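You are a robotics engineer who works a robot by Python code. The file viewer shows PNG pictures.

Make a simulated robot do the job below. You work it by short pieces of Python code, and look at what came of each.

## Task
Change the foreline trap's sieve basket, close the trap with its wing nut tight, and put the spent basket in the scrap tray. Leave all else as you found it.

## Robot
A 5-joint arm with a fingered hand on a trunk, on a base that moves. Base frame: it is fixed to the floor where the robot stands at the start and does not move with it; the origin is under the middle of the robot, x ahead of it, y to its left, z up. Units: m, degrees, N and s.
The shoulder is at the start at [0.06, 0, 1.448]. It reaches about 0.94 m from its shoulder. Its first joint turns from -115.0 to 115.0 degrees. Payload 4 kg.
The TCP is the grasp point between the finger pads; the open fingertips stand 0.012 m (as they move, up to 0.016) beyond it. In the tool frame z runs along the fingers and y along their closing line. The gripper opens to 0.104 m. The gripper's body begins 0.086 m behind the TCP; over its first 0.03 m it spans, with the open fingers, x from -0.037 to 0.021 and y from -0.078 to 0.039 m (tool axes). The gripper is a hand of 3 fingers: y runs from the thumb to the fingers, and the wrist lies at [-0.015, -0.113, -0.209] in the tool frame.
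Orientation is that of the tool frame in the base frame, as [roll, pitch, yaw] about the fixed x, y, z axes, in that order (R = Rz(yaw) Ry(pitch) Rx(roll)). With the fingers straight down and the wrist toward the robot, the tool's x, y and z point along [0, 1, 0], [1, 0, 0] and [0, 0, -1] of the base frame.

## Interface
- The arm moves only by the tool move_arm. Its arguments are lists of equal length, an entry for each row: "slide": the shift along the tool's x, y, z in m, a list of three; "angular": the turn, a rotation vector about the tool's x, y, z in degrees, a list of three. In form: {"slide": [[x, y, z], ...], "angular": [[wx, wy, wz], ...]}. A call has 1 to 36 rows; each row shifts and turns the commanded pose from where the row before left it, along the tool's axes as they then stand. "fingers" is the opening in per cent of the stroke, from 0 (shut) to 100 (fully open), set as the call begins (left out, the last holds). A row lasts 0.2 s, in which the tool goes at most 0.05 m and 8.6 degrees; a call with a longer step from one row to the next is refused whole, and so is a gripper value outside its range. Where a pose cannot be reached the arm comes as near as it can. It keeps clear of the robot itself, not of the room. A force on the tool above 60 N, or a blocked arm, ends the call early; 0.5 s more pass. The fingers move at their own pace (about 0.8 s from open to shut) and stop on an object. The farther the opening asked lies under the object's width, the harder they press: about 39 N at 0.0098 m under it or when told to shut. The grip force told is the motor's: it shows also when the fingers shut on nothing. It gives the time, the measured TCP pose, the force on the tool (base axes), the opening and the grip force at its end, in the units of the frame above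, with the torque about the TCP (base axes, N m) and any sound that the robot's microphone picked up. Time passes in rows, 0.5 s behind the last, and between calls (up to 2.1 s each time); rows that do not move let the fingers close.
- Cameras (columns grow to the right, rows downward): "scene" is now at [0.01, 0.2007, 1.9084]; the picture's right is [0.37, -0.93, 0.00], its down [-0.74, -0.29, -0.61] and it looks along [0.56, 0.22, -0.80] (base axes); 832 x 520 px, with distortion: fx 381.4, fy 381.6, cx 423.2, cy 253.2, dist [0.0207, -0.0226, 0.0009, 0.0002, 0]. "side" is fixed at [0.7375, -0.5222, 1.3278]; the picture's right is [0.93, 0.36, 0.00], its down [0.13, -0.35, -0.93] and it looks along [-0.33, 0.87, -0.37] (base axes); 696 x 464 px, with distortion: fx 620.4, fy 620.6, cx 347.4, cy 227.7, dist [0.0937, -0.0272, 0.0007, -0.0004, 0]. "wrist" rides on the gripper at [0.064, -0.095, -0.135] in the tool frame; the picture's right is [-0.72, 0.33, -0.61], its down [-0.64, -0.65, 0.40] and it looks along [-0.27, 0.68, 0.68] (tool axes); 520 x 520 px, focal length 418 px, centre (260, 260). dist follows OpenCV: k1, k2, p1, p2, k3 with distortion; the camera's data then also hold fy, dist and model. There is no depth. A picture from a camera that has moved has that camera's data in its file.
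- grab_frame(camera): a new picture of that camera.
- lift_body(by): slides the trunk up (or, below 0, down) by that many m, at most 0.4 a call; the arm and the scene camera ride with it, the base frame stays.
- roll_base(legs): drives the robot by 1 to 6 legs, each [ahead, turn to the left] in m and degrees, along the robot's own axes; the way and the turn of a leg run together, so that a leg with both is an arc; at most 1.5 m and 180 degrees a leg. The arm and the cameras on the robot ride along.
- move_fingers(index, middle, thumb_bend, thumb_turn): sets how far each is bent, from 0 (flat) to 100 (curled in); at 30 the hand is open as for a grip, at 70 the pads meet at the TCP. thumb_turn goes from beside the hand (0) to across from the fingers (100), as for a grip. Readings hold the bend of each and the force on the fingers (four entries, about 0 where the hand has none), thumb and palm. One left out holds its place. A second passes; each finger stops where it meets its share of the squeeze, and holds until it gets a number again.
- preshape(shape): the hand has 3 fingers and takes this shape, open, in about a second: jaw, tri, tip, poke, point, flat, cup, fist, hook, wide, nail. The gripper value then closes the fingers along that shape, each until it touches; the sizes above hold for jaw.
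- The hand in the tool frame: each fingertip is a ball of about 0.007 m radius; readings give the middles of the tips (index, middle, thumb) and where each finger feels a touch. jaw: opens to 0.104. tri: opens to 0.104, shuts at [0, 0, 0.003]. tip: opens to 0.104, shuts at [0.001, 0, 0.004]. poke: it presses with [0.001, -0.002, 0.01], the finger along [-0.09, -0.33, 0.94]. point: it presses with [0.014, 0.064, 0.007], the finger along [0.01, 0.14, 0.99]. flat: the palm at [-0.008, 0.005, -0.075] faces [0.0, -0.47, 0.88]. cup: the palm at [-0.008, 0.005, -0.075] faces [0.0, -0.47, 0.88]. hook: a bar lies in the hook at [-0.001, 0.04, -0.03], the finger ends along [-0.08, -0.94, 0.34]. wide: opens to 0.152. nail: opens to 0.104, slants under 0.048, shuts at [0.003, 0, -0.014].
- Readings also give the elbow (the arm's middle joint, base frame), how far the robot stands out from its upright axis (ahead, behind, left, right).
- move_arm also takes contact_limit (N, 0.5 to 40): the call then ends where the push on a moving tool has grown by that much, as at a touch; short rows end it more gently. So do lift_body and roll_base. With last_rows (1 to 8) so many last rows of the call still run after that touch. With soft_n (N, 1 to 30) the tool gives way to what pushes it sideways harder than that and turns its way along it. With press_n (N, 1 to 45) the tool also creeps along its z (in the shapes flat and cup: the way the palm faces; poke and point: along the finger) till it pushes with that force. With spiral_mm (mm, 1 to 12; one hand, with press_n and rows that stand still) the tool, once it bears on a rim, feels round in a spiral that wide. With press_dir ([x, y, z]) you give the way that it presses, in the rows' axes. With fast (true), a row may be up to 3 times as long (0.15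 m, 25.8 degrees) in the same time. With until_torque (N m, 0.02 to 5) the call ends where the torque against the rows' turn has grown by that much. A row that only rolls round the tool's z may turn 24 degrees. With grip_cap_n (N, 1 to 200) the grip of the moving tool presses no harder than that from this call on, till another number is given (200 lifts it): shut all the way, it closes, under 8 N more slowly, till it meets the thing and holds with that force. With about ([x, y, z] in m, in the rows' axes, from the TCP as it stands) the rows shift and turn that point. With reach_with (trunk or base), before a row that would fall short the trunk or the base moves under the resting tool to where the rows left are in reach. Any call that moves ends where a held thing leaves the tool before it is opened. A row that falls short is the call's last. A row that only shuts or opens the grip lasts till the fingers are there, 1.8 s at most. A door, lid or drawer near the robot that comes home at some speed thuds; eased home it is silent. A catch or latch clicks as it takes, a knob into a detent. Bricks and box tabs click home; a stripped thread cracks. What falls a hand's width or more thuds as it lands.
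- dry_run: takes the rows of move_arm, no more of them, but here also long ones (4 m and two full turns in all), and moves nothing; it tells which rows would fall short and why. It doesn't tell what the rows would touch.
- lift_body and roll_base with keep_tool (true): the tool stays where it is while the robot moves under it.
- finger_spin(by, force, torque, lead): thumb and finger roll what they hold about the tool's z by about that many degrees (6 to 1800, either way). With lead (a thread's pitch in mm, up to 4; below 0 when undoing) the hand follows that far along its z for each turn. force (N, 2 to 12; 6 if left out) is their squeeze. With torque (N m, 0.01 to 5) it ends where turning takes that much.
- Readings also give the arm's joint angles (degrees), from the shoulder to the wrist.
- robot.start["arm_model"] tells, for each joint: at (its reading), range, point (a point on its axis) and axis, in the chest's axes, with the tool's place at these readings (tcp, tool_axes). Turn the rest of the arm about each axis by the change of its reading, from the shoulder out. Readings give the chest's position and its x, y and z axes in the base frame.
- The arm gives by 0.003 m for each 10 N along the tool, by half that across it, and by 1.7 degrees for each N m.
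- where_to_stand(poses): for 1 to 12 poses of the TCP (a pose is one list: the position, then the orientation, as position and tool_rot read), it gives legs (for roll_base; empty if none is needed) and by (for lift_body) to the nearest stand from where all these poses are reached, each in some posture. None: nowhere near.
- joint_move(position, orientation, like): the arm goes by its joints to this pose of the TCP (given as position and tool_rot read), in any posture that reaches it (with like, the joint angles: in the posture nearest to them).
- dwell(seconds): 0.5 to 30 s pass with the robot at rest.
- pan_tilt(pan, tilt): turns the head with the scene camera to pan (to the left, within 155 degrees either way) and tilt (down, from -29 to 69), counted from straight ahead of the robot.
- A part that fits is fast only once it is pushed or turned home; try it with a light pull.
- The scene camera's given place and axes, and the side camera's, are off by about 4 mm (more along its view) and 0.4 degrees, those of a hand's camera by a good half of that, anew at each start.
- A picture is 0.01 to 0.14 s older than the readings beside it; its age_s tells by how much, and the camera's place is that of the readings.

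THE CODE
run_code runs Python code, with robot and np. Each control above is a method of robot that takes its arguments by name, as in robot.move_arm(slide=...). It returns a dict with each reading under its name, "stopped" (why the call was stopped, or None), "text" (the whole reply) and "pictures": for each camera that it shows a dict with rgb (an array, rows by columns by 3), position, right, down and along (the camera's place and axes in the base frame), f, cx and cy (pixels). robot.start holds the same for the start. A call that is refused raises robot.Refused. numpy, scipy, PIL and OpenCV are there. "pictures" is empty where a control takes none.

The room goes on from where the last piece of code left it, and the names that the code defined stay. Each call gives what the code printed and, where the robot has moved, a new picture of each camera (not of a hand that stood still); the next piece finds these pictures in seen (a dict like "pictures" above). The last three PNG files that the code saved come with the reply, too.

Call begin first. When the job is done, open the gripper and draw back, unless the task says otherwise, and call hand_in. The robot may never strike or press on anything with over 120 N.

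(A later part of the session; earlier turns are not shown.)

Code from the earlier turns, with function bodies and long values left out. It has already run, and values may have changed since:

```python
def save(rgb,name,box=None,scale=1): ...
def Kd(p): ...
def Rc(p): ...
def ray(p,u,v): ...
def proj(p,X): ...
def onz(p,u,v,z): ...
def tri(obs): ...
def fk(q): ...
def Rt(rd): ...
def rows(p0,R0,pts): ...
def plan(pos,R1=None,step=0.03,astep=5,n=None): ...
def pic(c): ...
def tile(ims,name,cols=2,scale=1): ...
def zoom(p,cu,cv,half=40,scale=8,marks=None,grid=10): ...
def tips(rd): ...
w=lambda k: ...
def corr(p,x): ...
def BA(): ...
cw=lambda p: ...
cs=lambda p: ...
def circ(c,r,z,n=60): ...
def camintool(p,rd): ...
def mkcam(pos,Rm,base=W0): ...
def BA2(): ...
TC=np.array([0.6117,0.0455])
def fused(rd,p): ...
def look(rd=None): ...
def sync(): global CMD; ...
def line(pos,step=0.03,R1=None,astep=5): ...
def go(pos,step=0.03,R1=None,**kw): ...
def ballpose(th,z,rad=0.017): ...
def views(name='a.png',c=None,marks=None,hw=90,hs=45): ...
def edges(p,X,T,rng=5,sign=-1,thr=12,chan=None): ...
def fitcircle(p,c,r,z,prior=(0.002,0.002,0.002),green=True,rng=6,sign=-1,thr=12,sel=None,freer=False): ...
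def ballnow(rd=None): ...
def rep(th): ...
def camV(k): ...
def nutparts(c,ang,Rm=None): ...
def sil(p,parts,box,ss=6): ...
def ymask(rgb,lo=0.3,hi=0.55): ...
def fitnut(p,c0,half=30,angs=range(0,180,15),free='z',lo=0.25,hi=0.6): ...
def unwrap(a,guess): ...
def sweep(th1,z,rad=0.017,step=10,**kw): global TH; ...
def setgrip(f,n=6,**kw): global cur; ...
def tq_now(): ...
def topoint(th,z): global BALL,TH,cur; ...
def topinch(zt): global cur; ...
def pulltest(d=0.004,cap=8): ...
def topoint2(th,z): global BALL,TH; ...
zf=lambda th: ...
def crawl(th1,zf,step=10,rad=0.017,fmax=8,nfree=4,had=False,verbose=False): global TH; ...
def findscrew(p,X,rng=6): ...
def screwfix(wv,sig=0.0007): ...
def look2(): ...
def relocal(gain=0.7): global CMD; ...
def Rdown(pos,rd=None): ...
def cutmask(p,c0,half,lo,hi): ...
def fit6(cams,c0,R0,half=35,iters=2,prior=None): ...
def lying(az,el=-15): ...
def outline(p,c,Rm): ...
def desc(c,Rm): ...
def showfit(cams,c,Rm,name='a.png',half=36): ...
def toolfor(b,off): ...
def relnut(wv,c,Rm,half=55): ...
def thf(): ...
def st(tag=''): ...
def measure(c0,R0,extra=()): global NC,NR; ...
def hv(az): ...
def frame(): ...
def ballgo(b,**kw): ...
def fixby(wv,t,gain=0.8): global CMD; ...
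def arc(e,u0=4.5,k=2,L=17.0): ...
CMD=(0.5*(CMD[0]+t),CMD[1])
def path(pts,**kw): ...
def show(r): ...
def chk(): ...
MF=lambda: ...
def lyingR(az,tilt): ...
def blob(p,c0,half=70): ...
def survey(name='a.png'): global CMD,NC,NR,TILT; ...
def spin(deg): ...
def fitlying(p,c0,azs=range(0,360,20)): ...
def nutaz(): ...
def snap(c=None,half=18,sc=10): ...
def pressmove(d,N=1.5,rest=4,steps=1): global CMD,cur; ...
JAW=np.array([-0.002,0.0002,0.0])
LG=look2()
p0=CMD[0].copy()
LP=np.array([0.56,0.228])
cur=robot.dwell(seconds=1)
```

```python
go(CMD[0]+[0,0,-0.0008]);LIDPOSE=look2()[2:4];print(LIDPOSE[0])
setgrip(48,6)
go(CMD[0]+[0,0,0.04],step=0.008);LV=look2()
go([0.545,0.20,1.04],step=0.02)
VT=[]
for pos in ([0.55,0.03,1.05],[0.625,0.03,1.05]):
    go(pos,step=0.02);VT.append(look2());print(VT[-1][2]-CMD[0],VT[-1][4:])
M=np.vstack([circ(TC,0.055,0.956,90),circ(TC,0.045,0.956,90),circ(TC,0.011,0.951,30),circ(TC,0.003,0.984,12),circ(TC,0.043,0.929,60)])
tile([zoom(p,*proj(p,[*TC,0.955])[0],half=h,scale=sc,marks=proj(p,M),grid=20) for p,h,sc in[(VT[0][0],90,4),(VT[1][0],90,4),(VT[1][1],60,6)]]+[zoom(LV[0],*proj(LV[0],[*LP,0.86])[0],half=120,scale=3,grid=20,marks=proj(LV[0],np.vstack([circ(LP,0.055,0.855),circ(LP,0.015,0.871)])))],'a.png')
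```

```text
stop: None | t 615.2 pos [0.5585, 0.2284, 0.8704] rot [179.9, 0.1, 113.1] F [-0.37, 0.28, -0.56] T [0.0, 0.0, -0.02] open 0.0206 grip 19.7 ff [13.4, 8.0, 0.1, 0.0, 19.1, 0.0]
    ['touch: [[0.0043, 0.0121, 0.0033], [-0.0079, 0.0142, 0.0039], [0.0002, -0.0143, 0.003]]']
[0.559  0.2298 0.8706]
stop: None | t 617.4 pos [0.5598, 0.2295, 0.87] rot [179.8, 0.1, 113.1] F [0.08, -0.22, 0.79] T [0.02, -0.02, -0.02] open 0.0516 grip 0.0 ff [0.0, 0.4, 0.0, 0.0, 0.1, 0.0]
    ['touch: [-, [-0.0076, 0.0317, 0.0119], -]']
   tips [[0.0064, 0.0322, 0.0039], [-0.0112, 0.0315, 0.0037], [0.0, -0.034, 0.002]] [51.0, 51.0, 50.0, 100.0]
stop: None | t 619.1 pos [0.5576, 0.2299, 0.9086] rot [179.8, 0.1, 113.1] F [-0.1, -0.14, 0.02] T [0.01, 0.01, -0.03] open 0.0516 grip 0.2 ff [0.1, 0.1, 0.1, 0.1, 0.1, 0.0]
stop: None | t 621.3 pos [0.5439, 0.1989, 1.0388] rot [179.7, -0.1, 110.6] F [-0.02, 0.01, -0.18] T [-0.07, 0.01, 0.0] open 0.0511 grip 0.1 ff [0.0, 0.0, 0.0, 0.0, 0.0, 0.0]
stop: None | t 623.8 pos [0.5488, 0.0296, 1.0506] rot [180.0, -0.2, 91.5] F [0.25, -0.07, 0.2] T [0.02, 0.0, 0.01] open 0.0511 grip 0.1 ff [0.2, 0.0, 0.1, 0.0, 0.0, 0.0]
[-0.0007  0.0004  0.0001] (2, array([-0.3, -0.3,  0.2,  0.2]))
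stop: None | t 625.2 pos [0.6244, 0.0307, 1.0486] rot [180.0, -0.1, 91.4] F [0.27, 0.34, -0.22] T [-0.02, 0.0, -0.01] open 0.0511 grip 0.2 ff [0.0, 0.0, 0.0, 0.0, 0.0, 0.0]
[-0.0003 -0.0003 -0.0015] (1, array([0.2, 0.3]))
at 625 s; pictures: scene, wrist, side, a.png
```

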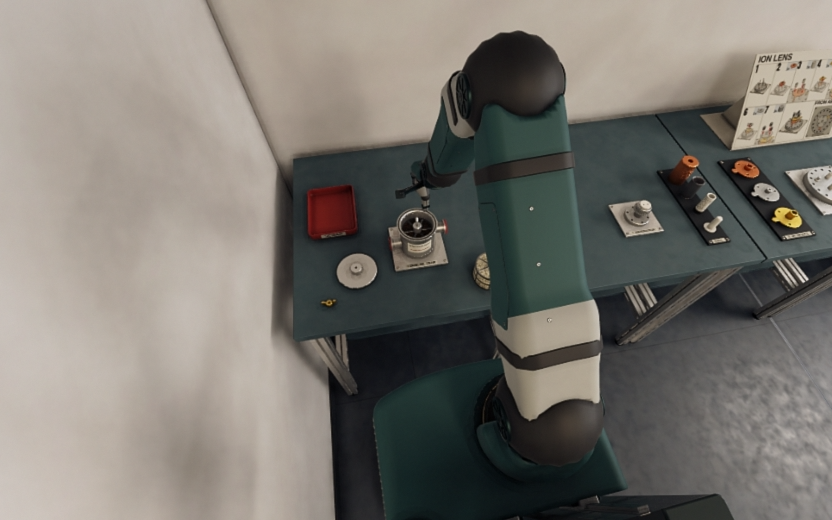

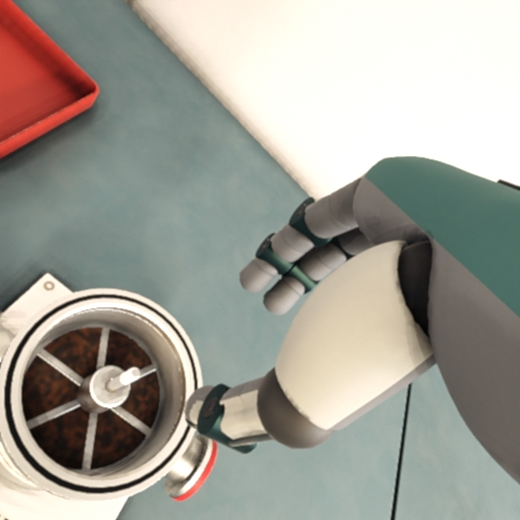

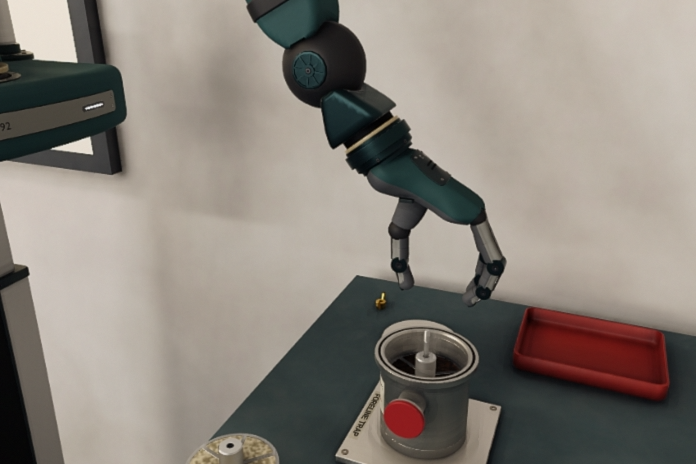

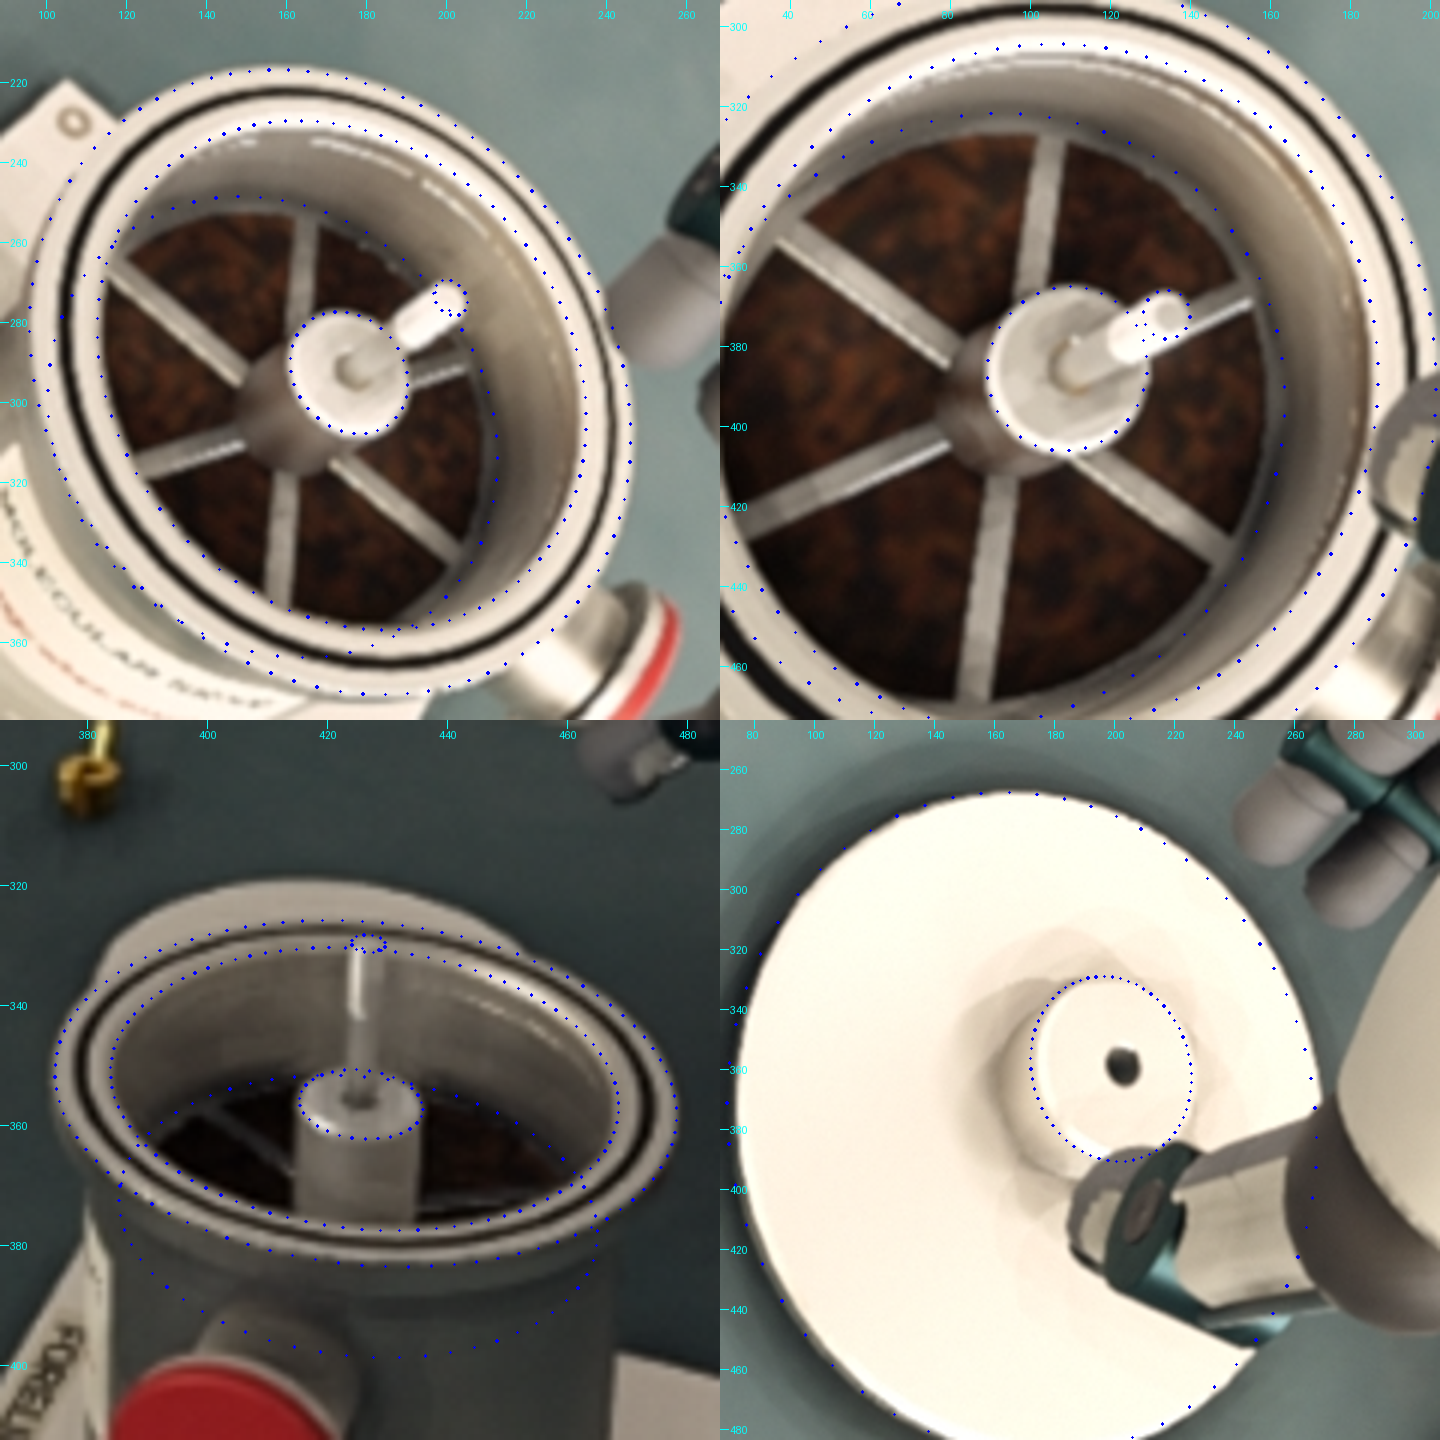

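```python
go(toolfor([*TC,1.025],JAW),step=0.015);relocal()
ims=[];FG={}
for sh,f in [('jaw',31),('jaw',22),('tri',31)]:
    if cur['shape']!=sh: cur=robot.preshape(shape=sh)
    setgrip(f,8,grip_cap_n=20)
    wv,sv,t,Rm,_,_=look2();FG[(sh,f)]=(wv,sv,t,Rm,cur['fingertips'])
    M=np.vstack([np.array(cur['fingertips'])@Rm.T+t,circ(TC,0.0445,t[2]+0.0055,72)])
    ims.append(zoom(255*(np.asarray(sv['rgb'])/255)**0.7,*proj(sv,t+[0.005,0,0.012])[0],half=50,scale=6,marks=proj(sv,M)))
    ims.append(zoom(wv,*proj(wv,t)[0],half=100,scale=3,marks=proj(wv,M),grid=20))
tile(ims[0::2]+ims[1::2],'a.png',3)
```

```text
stop: None | t 626.5 pos [0.6107, 0.0468, 1.0235] rot [180.0, -0.1, 93.0] F [0.03, 0.17, -0.06] T [-0.05, 0.01, -0.02] open 0.0511 grip 0.1 ff [0.0, 0.0, 0.0, 0.0, 0.0, 0.1]
true-CMD [-0.0002 -0.0003 -0.001 ] screws 1 [-0.  -0.3] rot err [ 0.15  0.06 -0.23]
stop: None | t 629.1 pos [0.6108, 0.0468, 1.0236] rot [180.0, -0.1, 93.0] F [0.03, 0.06, 0.19] T [0.0, -0.02, -0.03] open 0.0307 grip 0.0 ff [0.0, 0.0, 0.1, 0.0, 0.1, 0.0]
   tips [[0.0059, 0.0222, 0.0035], [-0.0108, 0.023, 0.003], [0.0001, -0.0244, 0.0031]] [58.0, 57.0, 58.0, 100.0]
stop: None | t 631.3 pos [0.6108, 0.0468, 1.0236] rot [180.0, -0.1, 93.0] F [0.02, 0.06, 0.03] T [-0.04, 0.01, -0.04] open 0.0221 grip 0.1 ff [0.0, 0.0, 0.0, 0.1, 0.0, 0.0]
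   tips [[0.0062, 0.0179, 0.0032], [-0.0112, 0.0175, 0.004], [-0.001, -0.0192, 0.0027]] [62.0, 62.0, 62.0, 100.0]
stop: None | t 635.1 pos [0.6108, 0.0468, 1.0236] rot [-179.9, -0.1, 93.0] F [0.05, 0.01, 0.05] T [0.03, -0.02, 0.0] open 0.0303 grip 0.0 ff [0.0, 0.0, 0.0, 0.0, 0.0, 0.1]
   tips [[0.0083, 0.0221, 0.0039], [-0.0089, 0.0234, 0.0039], [-0.0002, -0.0247, 0.0027]] [58.0, 57.0, 59.0, 100.0]
at 635 s; pictures: scene, wrist, side, a.png
```

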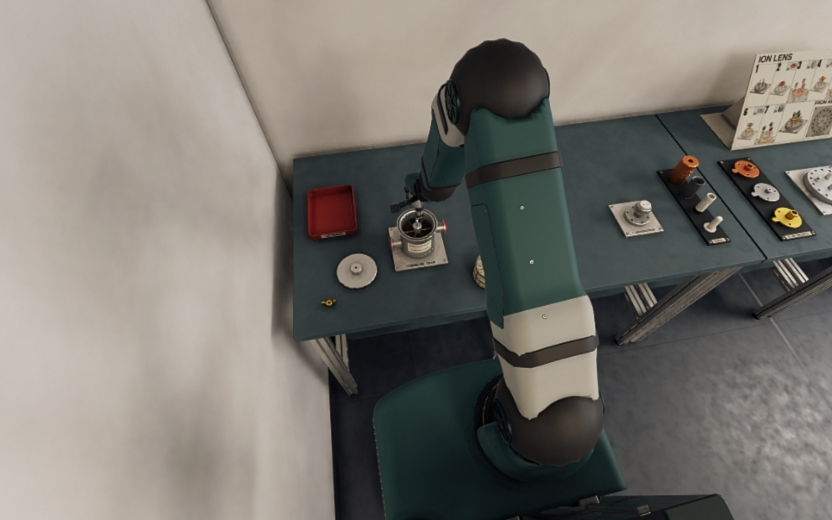

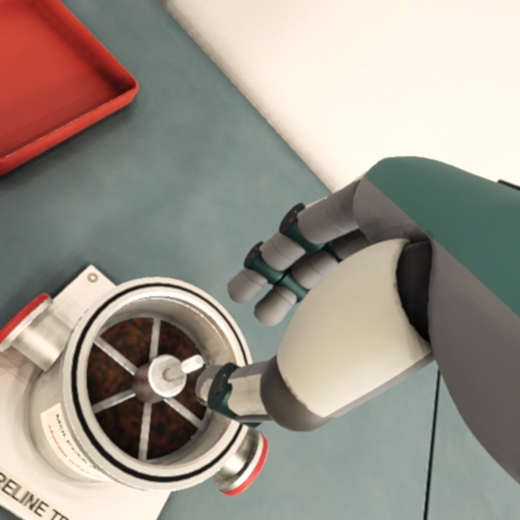

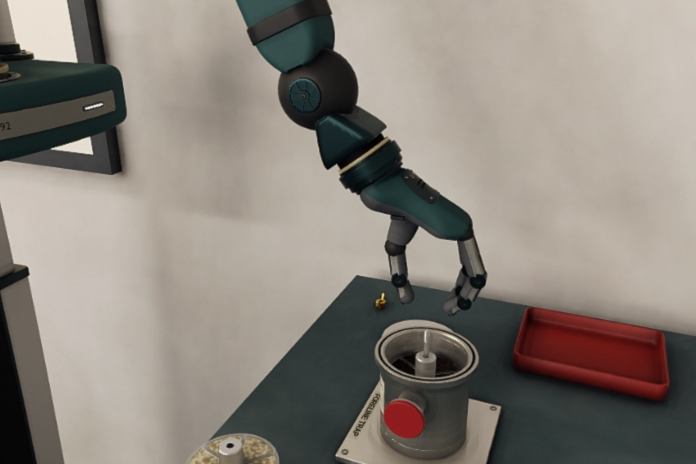

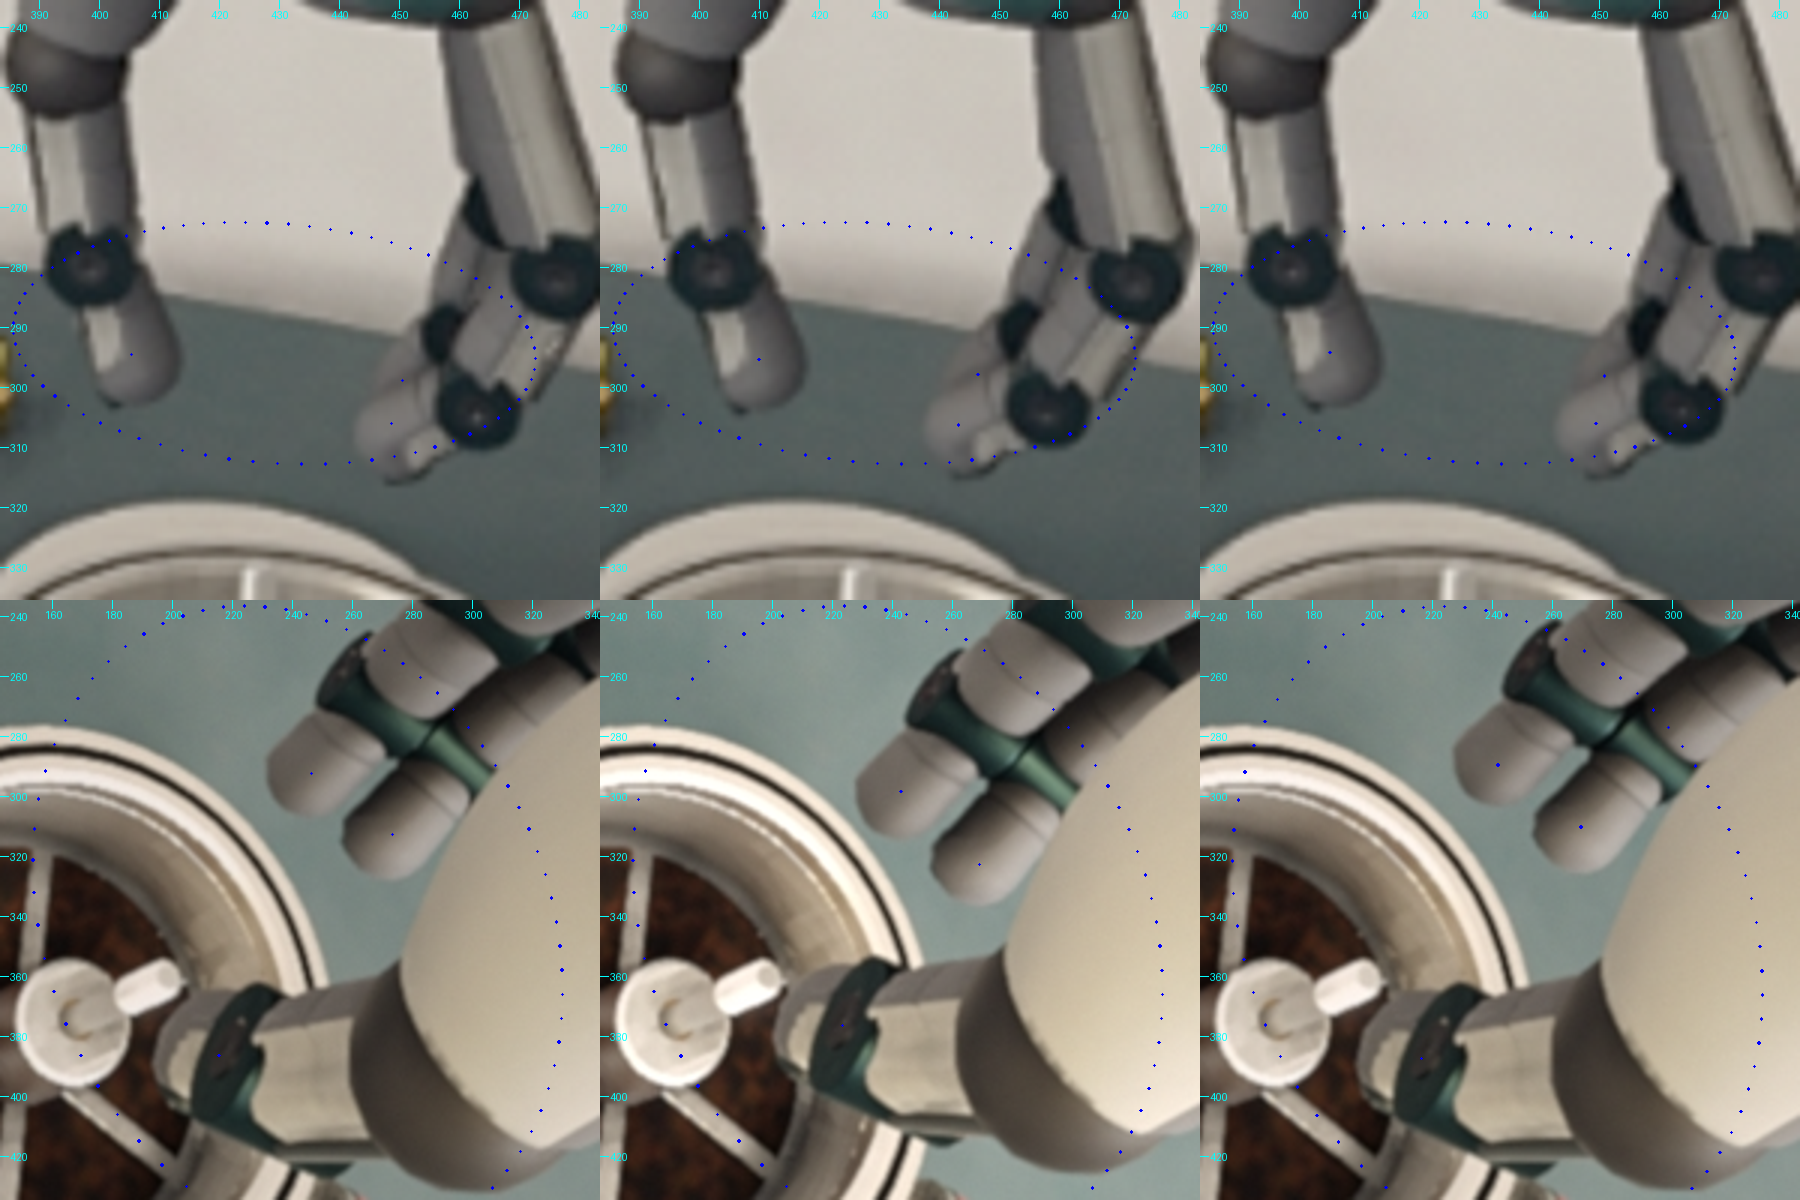

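```python
def intool(fg,u,v,x):
    wv,sv,t,Rm,_=fg;o,r=ray(sv,u,v);o=Rm.T@(o-t);r=Rm.T@r;return o+r*(x-o[0])/r[0]
for key,pts,x in [(('jaw',31),[(449.3,308),(463,305),(476,283)],-0.011),(('jaw',22),[(444,307.3),(458,304),(472.5,282.5)],-0.011),(('tri',31),[(449.7,307),(464,304),(477,282)],-0.009)]:
    print(key,'ball',intool(FG[key],*pts[0],x),'DIP',intool(FG[key],*pts[1],x-0.0085),'PIP',intool(FG[key],*pts[2],x-0.009))
```

```text
('jaw', 31) ball [-0.011   0.0237  0.005 ] DIP [-0.0195  0.038  -0.0054] PIP [-0.02    0.0489 -0.0317]
('jaw', 22) ball [-0.011   0.0183  0.0051] DIP [-0.0195  0.0331 -0.0057] PIP [-0.02    0.0455 -0.0317]
('tri', 31) ball [-0.009   0.0237  0.0049] DIP [-0.0175  0.0386 -0.0056] PIP [-0.018   0.0494 -0.0319]
at 635 s; pictures: none, as the robot has not moved
```

```python
setgrip(26,6)
TRI=np.array([-0.0002,-0.0008,0.0])
go(toolfor([*TC,0.995],TRI),step=0.008,contact_limit=3);chk();relocal(0.7)
go(toolfor([TC[0]-0.0012,TC[1],0.966],TRI),step=0.004,contact_limit=2);chk();relocal(0.6)
_=views('b.png',c=np.array([*TC,0.96]),hs=60)
go(toolfor([TC[0]-0.0012,TC[1],0.950],TRI),step=0.002,contact_limit=1.5);print(cur['fingertips'])
wv,sv,t,Rm=views('a.png',c=np.array([*TC,0.955]),hs=60);print(t-CMD[0])
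```

```text
stop: None | t 636.5 pos [0.6108, 0.0468, 1.0236] rot [-180.0, -0.1, 93.0] F [-0.07, -0.09, 0.09] T [0.0, 0.0, -0.02] open 0.0247 grip 0.0 ff [0.1, 0.1, 0.1, 0.0, 0.0, 0.0]
   tips [[0.0083, 0.0211, 0.005], [-0.0087, 0.0196, 0.0041], [-0.0002, -0.0209, 0.0031]] [59.0, 60.0, 61.0, 100.0]
stop: None | t 638.4 pos [0.6116, 0.046, 0.994] rot [180.0, -0.1, 92.9] F [0.07, -0.1, 0.29] T [0.0, 0.0, 0.01] open 0.0247 grip 0.1 ff [0.0, 0.1, 0.0, 0.1, 0.0, 0.0]
true-CMD [-0.001   0.     -0.0008] screws 1 [-0.1  0. ] rot err [ 0.13  0.02 -0.19]
stop: None | t 640.8 pos [0.6106, 0.0461, 0.966] rot [180.0, -0.1, 92.9] F [-0.32, -0.09, 0.0] T [0.03, 0.01, -0.01] open 0.0247 grip 0.2 ff [0.0, 0.0, 0.1, 0.0, 0.0, 0.0]
true-CMD [-0.0001  0.0008 -0.0001] screws 1 [-0.3 -0. ] rot err [ 0.13  0.04 -0.17]
stop: None | t 643.2 pos [0.6113, 0.0444, 0.9507] rot [180.0, -0.1, 92.9] F [-0.62, 0.11, 0.02] T [-0.01, 0.0, 0.02] open 0.0246 grip 0.0 ff [0.0, 0.6, 0.0, 0.0, 0.1, 0.1]
    ['touch: [-, [-0.0104, 0.0434, -0.0057], -]']
[[0.0083, 0.0211, 0.005], [-0.0087, 0.0196, 0.0041], [-0.0004, -0.0224, 0.0028]]
[-0.0001 -0.0012  0.0007]
at 643 s; pictures: scene, wrist, side, b.png, a.png
```

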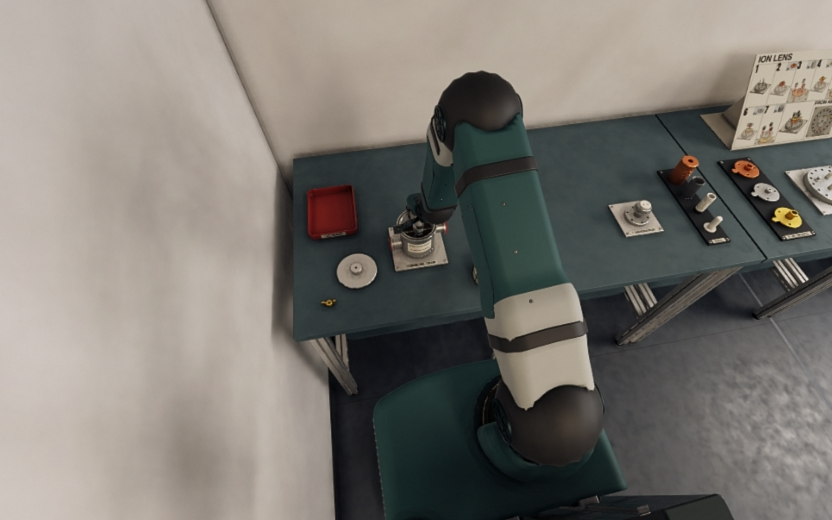

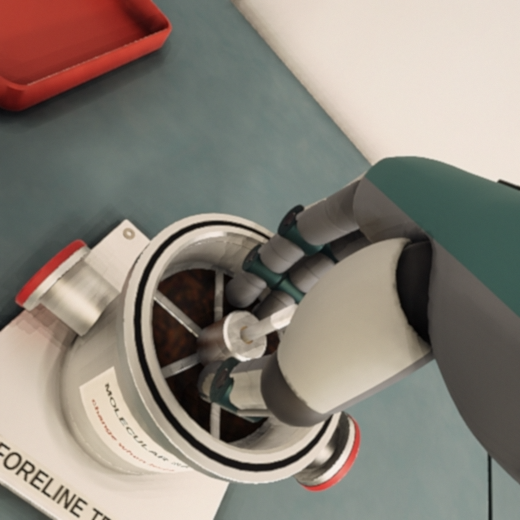

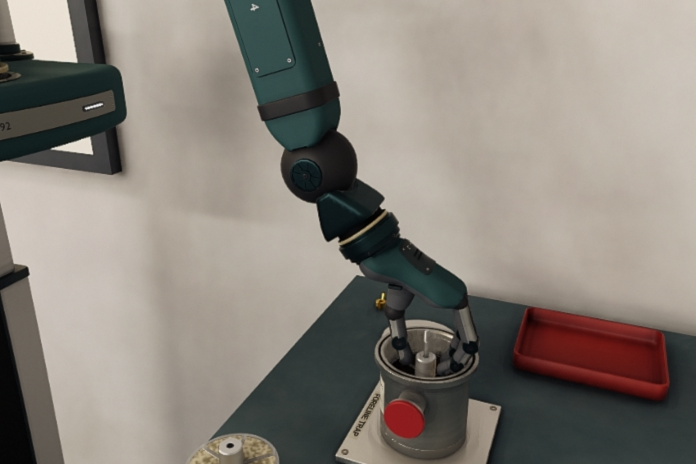

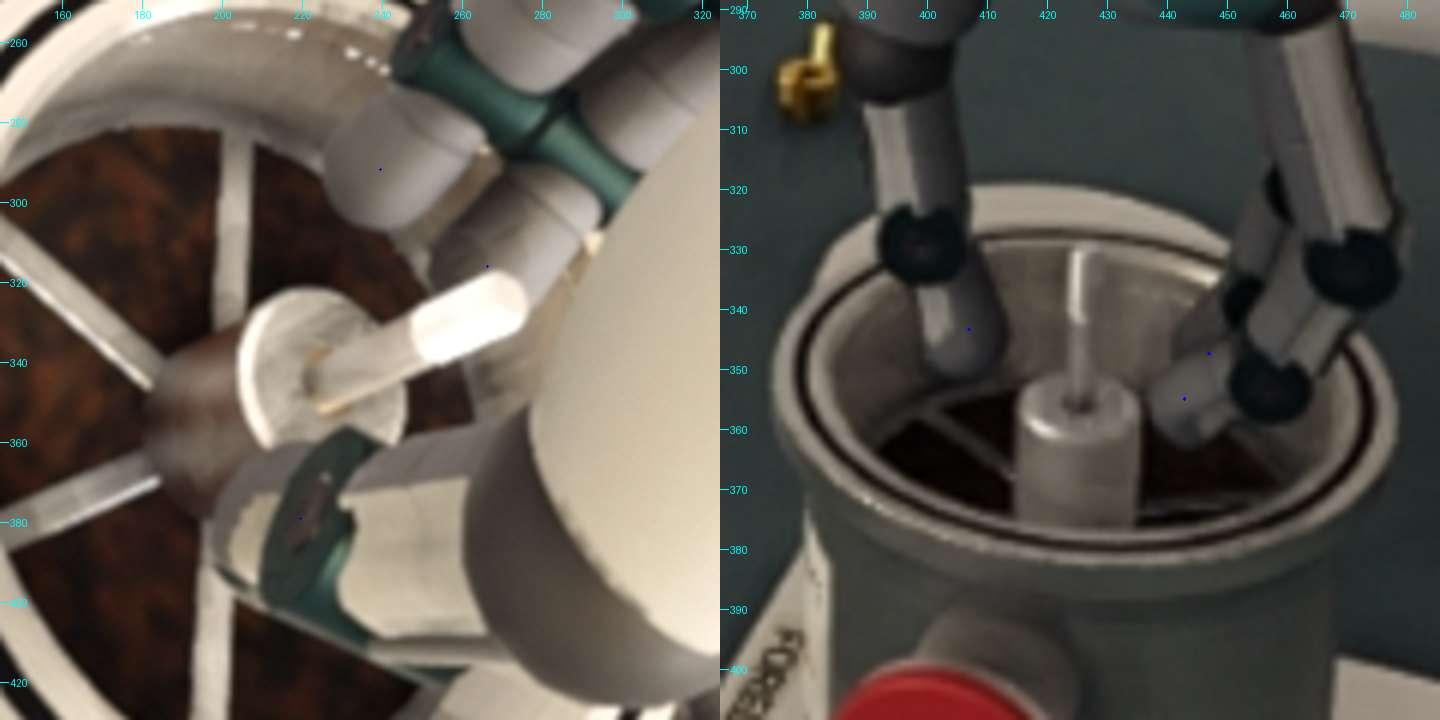

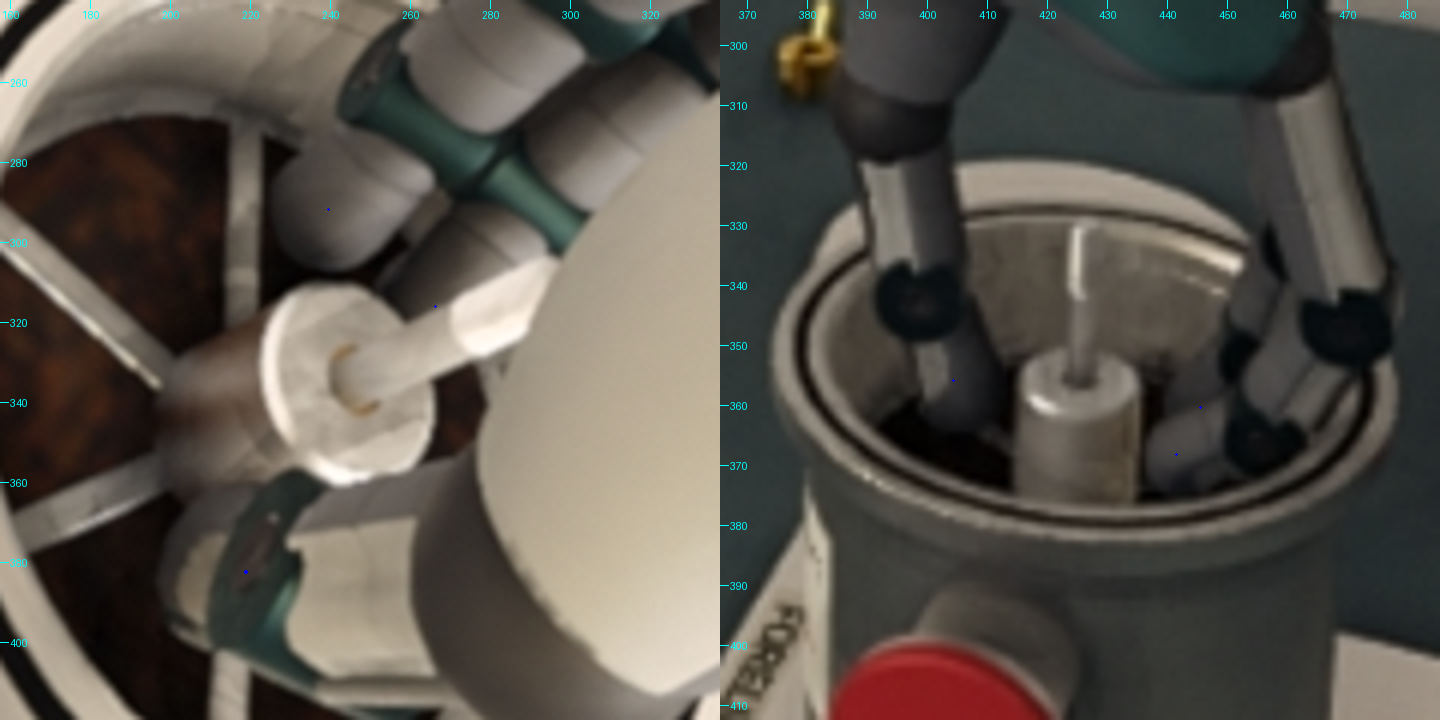

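```python
CMD=(CMD[0]+0.6*(t-CMD[0]),CMD[1])
setgrip(21,5)
go(toolfor([*TC,0.948],TRI),step=0.001,contact_limit=2)
setgrip(0,8,grip_cap_n=20)
BG=look2();print('grip at',BG[2])
p0=CMD[0].copy()
go(p0+[0,0,0.003],step=0.0015,contact_limit=12);chk()
go(p0+[0,0,0.012],step=0.003,contact_limit=6);chk();print(cur['fingertips'])
wv,sv,t,Rm=views('a.png',c=np.array([*TC,0.96]),hs=60)
```

```text
stop: stopped in row 5: the held thing left the tool; the commanded pose is now the measured one | t 645.1 pos [0.6115, 0.0444, 0.9505] rot [180.0, -0.1, 92.9] F [-2.0, -0.15, 0.4] T [0.03, 0.02, 0.0] open 0.0228 grip 0.1 ff [0.0, 0.0, 0.0, 0.0, 0.0, 0.0]
    ['stopped in row 5: the held thing left the tool; the commanded pose is now the measured one']
   tips [[0.0089, 0.0184, 0.004], [-0.0087, 0.018, 0.0036], [-0.0004, -0.0194, 0.003]] [61.0, 62.0, 61.0, 100.0]
stop: None | t 646.8 pos [0.6123, 0.0456, 0.9477] rot [180.0, -0.1, 92.9] F [-0.69, -0.09, 0.18] T [-0.01, -0.04, 0.02] open 0.0228 grip 0.1 ff [0.0, 0.9, 0.0, 0.0, 0.1, 0.0]
    ['touch: [-, [-0.0087, 0.0425, -0.0089], -]']
stop: None | t 649.8 pos [0.6124, 0.0458, 0.9473] rot [-179.9, -0.1, 92.9] F [-0.74, -0.14, 0.09] T [-0.02, -0.02, 0.01] open 0.0144 grip 15.5 ff [4.9, 5.7, 0.0, 0.1, 12.5, 0.0]
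    ['touch: [[0.0058, 0.0071, 0.0027], [-0.0074, 0.008, 0.0039], [0.0001, -0.012, 0.0022]]']
   tips [[0.0086, 0.0108, 0.0026], [-0.0091, 0.0128, 0.0042], [0.0002, -0.0174, 0.0033]] [67.0, 66.0, 63.0, 100.0]
grip at [0.6121 0.0466 0.9474]
stop: None | t 651.0 pos [0.6125, 0.046, 0.949] rot [-179.9, -0.1, 92.9] F [-3.31, 1.23, -1.98] T [0.01, -0.04, 0.02] open 0.0131 grip 19.6 ff [7.8, 8.8, 0.1, 0.0, 18.6, 0.0]
    ['touch: [[0.0062, 0.0078, 0.0037], [-0.0082, 0.0075, 0.0043], [0.0, -0.011, 0.0017]]']
stop: None | t 652.4 pos [0.6123, 0.0453, 0.9587] rot [-179.9, -0.1, 92.9] F [-3.06, 1.07, -4.39] T [-0.01, -0.02, -0.02] open 0.013 grip 20.3 ff [8.3, 8.7, 0.0, 0.0, 18.5, 0.0]
    ['touch: [[0.0063, 0.0067, 0.004], [-0.0078, 0.0078, 0.0047], [0.0001, -0.0109, 0.0025]]']
[[0.009, 0.0117, 0.0047], [-0.0103, 0.0118, 0.0035], [-0.0004, -0.0158, 0.002]]
at 652 s; pictures: scene, wrist, side, a.png
```

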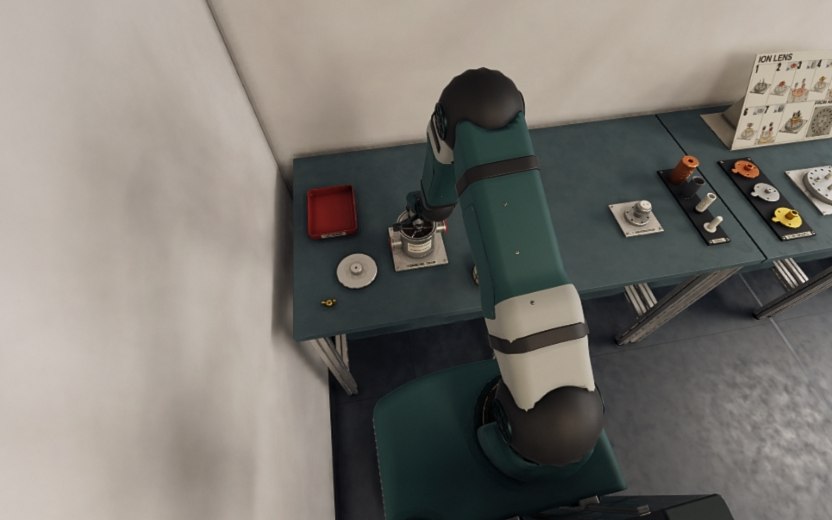

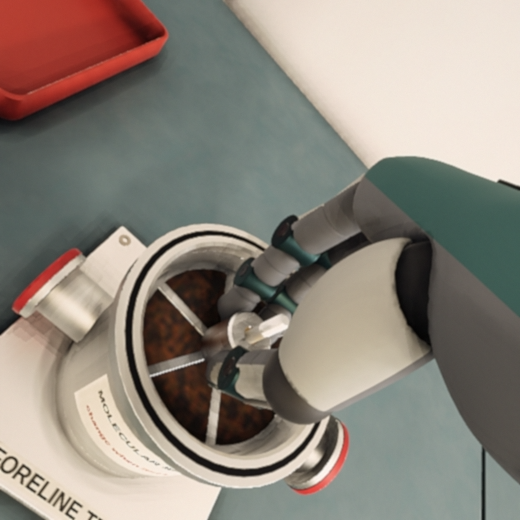

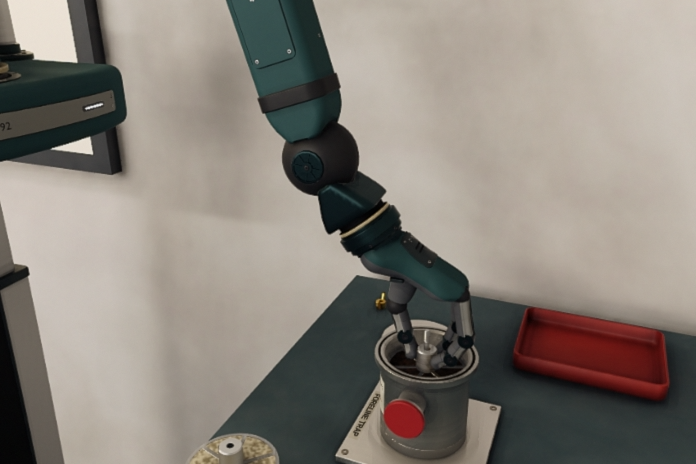

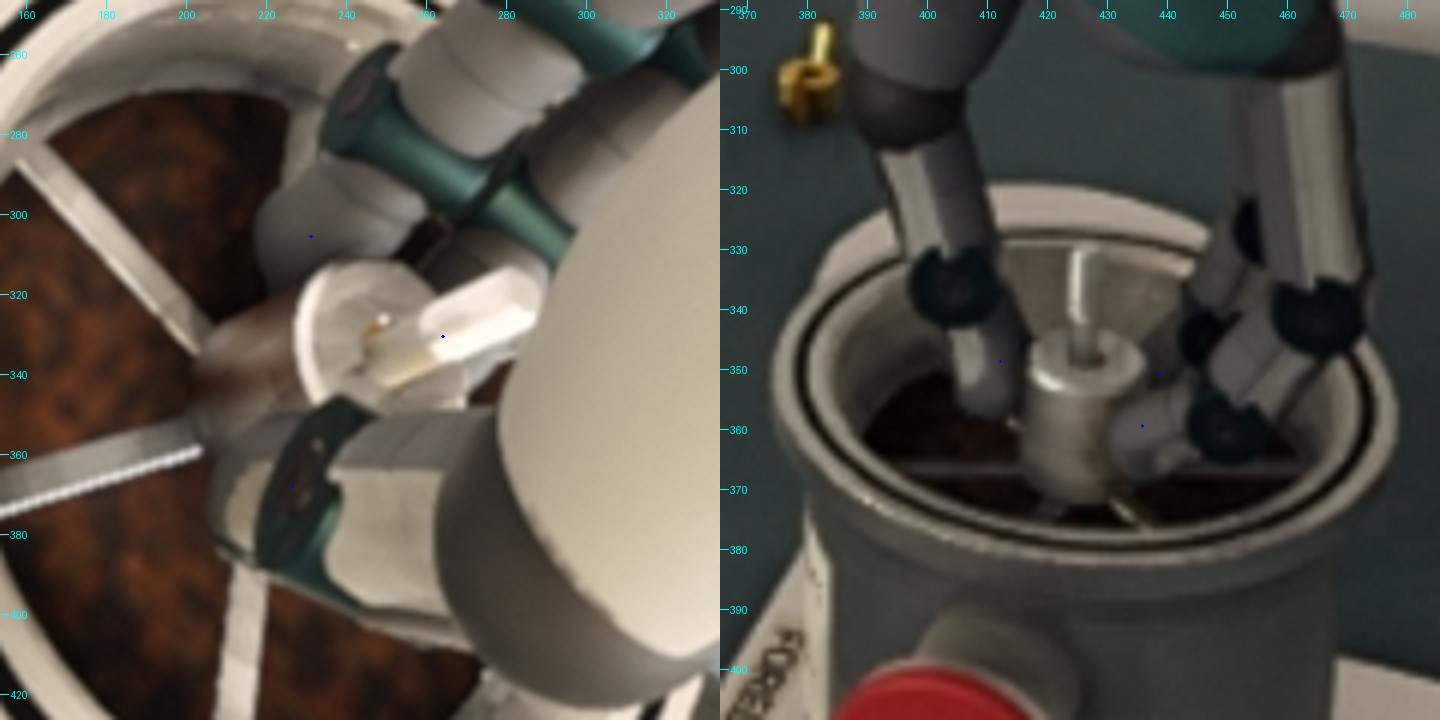

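```python
import inspect
r=robot.dwell(seconds=1.0)
print(r['text'])
print(CMD)
```

```text
t: 653.4
position: [0.6123, 0.0453, 0.9587]
tool_rot: [-179.9, -0.1, 92.9]
wrist_force: [-2.9, 0.9, -3.8]
mean force: [-3.3, 1.21, -4.43]
ft_torque: [0.0, -0.06, 0.0]
opening: 0.013
grasp_force: 20.2
shape: tri
bend: [67.0, 66.0, 62.0, 100.0]
finger forces: [8.3, 8.8, 0.0, 0.1, 18.5, 0.0]
fingertips: [[0.009, 0.0117, 0.0047], [-0.0103, 0.0118, 0.0035], [-0.0004, -0.0158, 0.002]]
touch: [[0.0063, 0.0073, 0.0037], [-0.0084, 0.0076, 0.0038], [0.0001, -0.0112, 0.0021]]
joint angles: [-3.0, 54.0, 0.0, 108.2, 0.0, -19.0, 0.2]
elbow: [0.3561, 0.0174, 1.4933]
trunk travel left (down, up): [-0.838, 0.152]
robot x, y, heading: [0.0011, 0.0009, 0.3]
stands out: [0.665, 0.286, 0.326, 0.326]
chest position: [-0.0, 0.0003, 1.3243]
chest axes: [[1.0, 0.0031, -0.0001], [-0.0031, 1.0, -0.0002], [0.0001, 0.0002, 1.0]]
head pan, tilt: [-12.0, 57.9]
stops so far: 1, the hardest at 86 N
(array([0.6125, 0.0457, 0.96  ]), array([[-0.0537,  0.9986,  0.    ],
       [ 0.9986,  0.0537,  0.    ],
       [ 0.    ,  0.    , -1.    ]]))
at 653 s; pictures: scene, wrist, side
```

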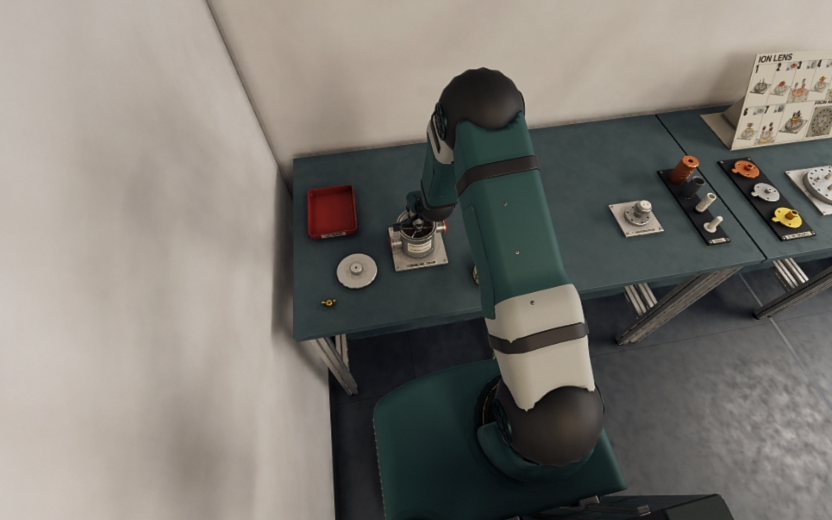

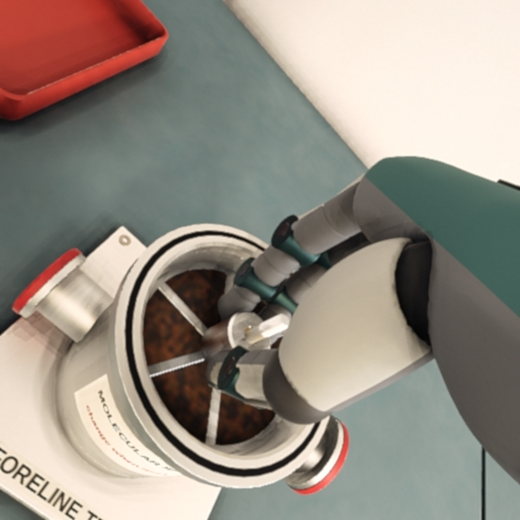

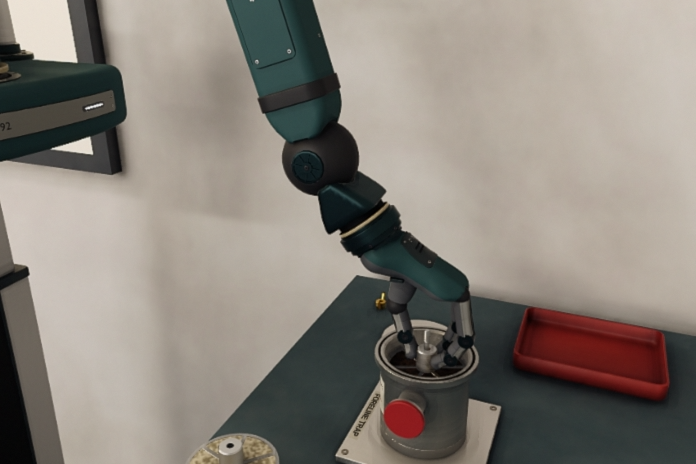

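```python
p=CMD[0].copy()
go(p+[-0.001,0.0004,0],rest=3);chk()
print(MF())
p=CMD[0].copy()
go(p+[0,0,0.008],step=0.004,rest=3,contact_limit=8);chk()
print(MF())
```

```text
stop: None | t 654.4 pos [0.6122, 0.0455, 0.9591] rot [180.0, -0.1, 92.9] F [-1.78, 1.11, -4.36] T [-0.01, 0.0, -0.01] open 0.0119 grip 20.1 ff [8.0, 9.6, 0.0, 0.1, 17.6, 0.0]
    ['touch: [[0.0067, 0.007, 0.0038], [-0.0075, 0.008, 0.0038], [-0.0011, -0.0112, 0.0027]]']
[-1.78  1.11 -4.36]
stop: None | t 655.5 pos [0.6117, 0.046, 0.9676] rot [180.0, -0.1, 92.9] F [-1.11, 0.82, -3.97] T [-0.03, 0.02, -0.01] open 0.0118 grip 20.1 ff [8.5, 10.0, 0.1, 0.1, 17.5, 0.0]
    ['touch: [[0.0056, 0.0069, 0.0037], [-0.0073, 0.0085, 0.0044], [-0.0019, -0.011, 0.0031]]']
[-1.11  0.82 -3.97]
at 656 s; pictures: scene, wrist, side
```

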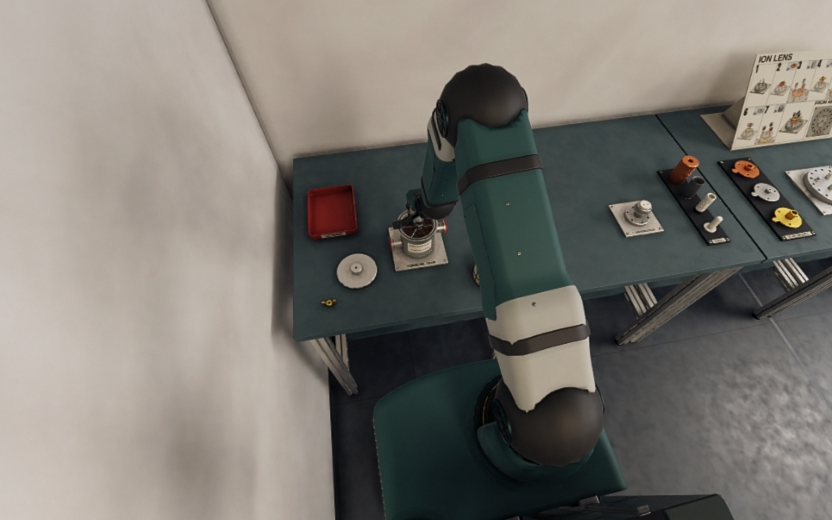

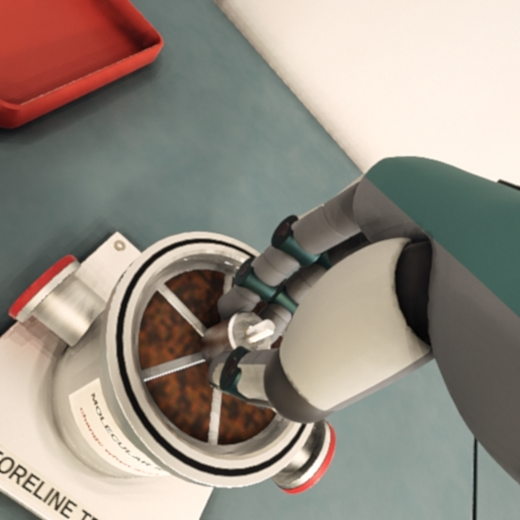

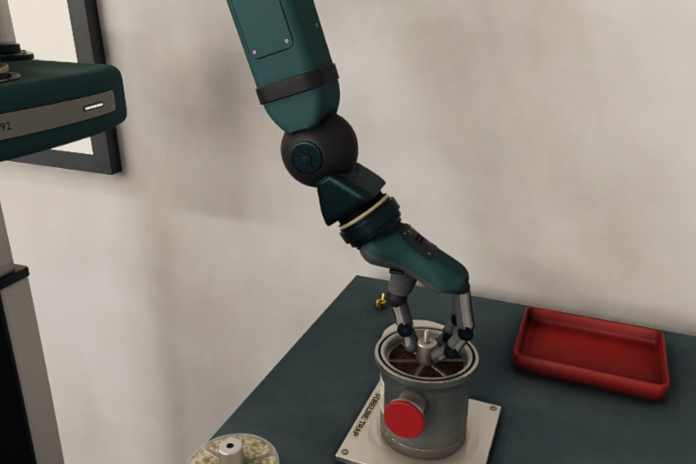

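```python
def circ3(T):
    T=np.array(T)[:3,:2];A=2*(T[1:]-T[0]);b=(T[1:]**2).sum(1)-(T[0]**2).sum();c=np.linalg.solve(A,b);return c,np.linalg.norm(T[0]-c)
def hub():
    c,r_=circ3(cur['fingertips']);return c.round(4),round(r_,4)
for i in range(4):
    F=MF();p=CMD[0].copy()
    d=np.clip(F[:2]*0.0003,-0.0006,0.0006)
    go(p+[d[0],d[1],0.012],step=0.004,rest=3,contact_limit=8,quiet=True);chk()
    print(CMD[0],cur['position'],MF(),cur['opening'],hub(),cur['finger forces'],cur['touch'])
```

```text
[0.6112 0.0464 0.98  ] [0.6108, 0.0458, 0.9785] [-1.07 -0.02 -3.43] 0.0118 (array([-0.0007, -0.0003]), np.float64(0.0155)) [8.3, 10.2, 0.1, 0.0, 17.3, 0.1] [[0.0059, 0.0066, 0.0042], [-0.008, 0.0077, 0.004], [-0.0021, -0.011, 0.0028]]
[0.6108 0.0464 0.992 ] [0.6107, 0.0466, 0.9923] [ 0.45 -0.16 -3.63] 0.0118 (array([-0.0015, -0.0006]), np.float64(0.0151)) [12.2, 13.4, 0.0, 0.0, 18.7, 0.0] [[0.0057, 0.0075, 0.0036], [-0.0058, 0.0097, 0.0042], [-0.0005, -0.0113, 0.0034]]
[0.611  0.0463 1.004 ] [0.6131, 0.0465, 1.0047] [-0.15 -0.28 -3.73] 0.0119 (array([-0.0007, -0.0005]), np.float64(0.0153)) [12.3, 12.9, 0.1, 0.0, 19.0, 0.0] [[0.0055, 0.0089, 0.0037], [-0.006, 0.009, 0.0047], [0.0003, -0.0112, 0.0027]]
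[0.6109 0.0463 1.016 ] [0.611, 0.0461, 1.0171] [ 0.43 -0.2  -3.92] 0.0123 (array([0.0004, 0.0001]), np.float64(0.0153)) [9.4, 12.1, 0.0, 0.0, 17.9, 0.0] [[0.0071, 0.0088, 0.0036], [-0.0061, 0.0093, 0.0039], [0.0004, -0.0111, 0.0023]]
at 662 s; pictures: scene, wrist, side
```

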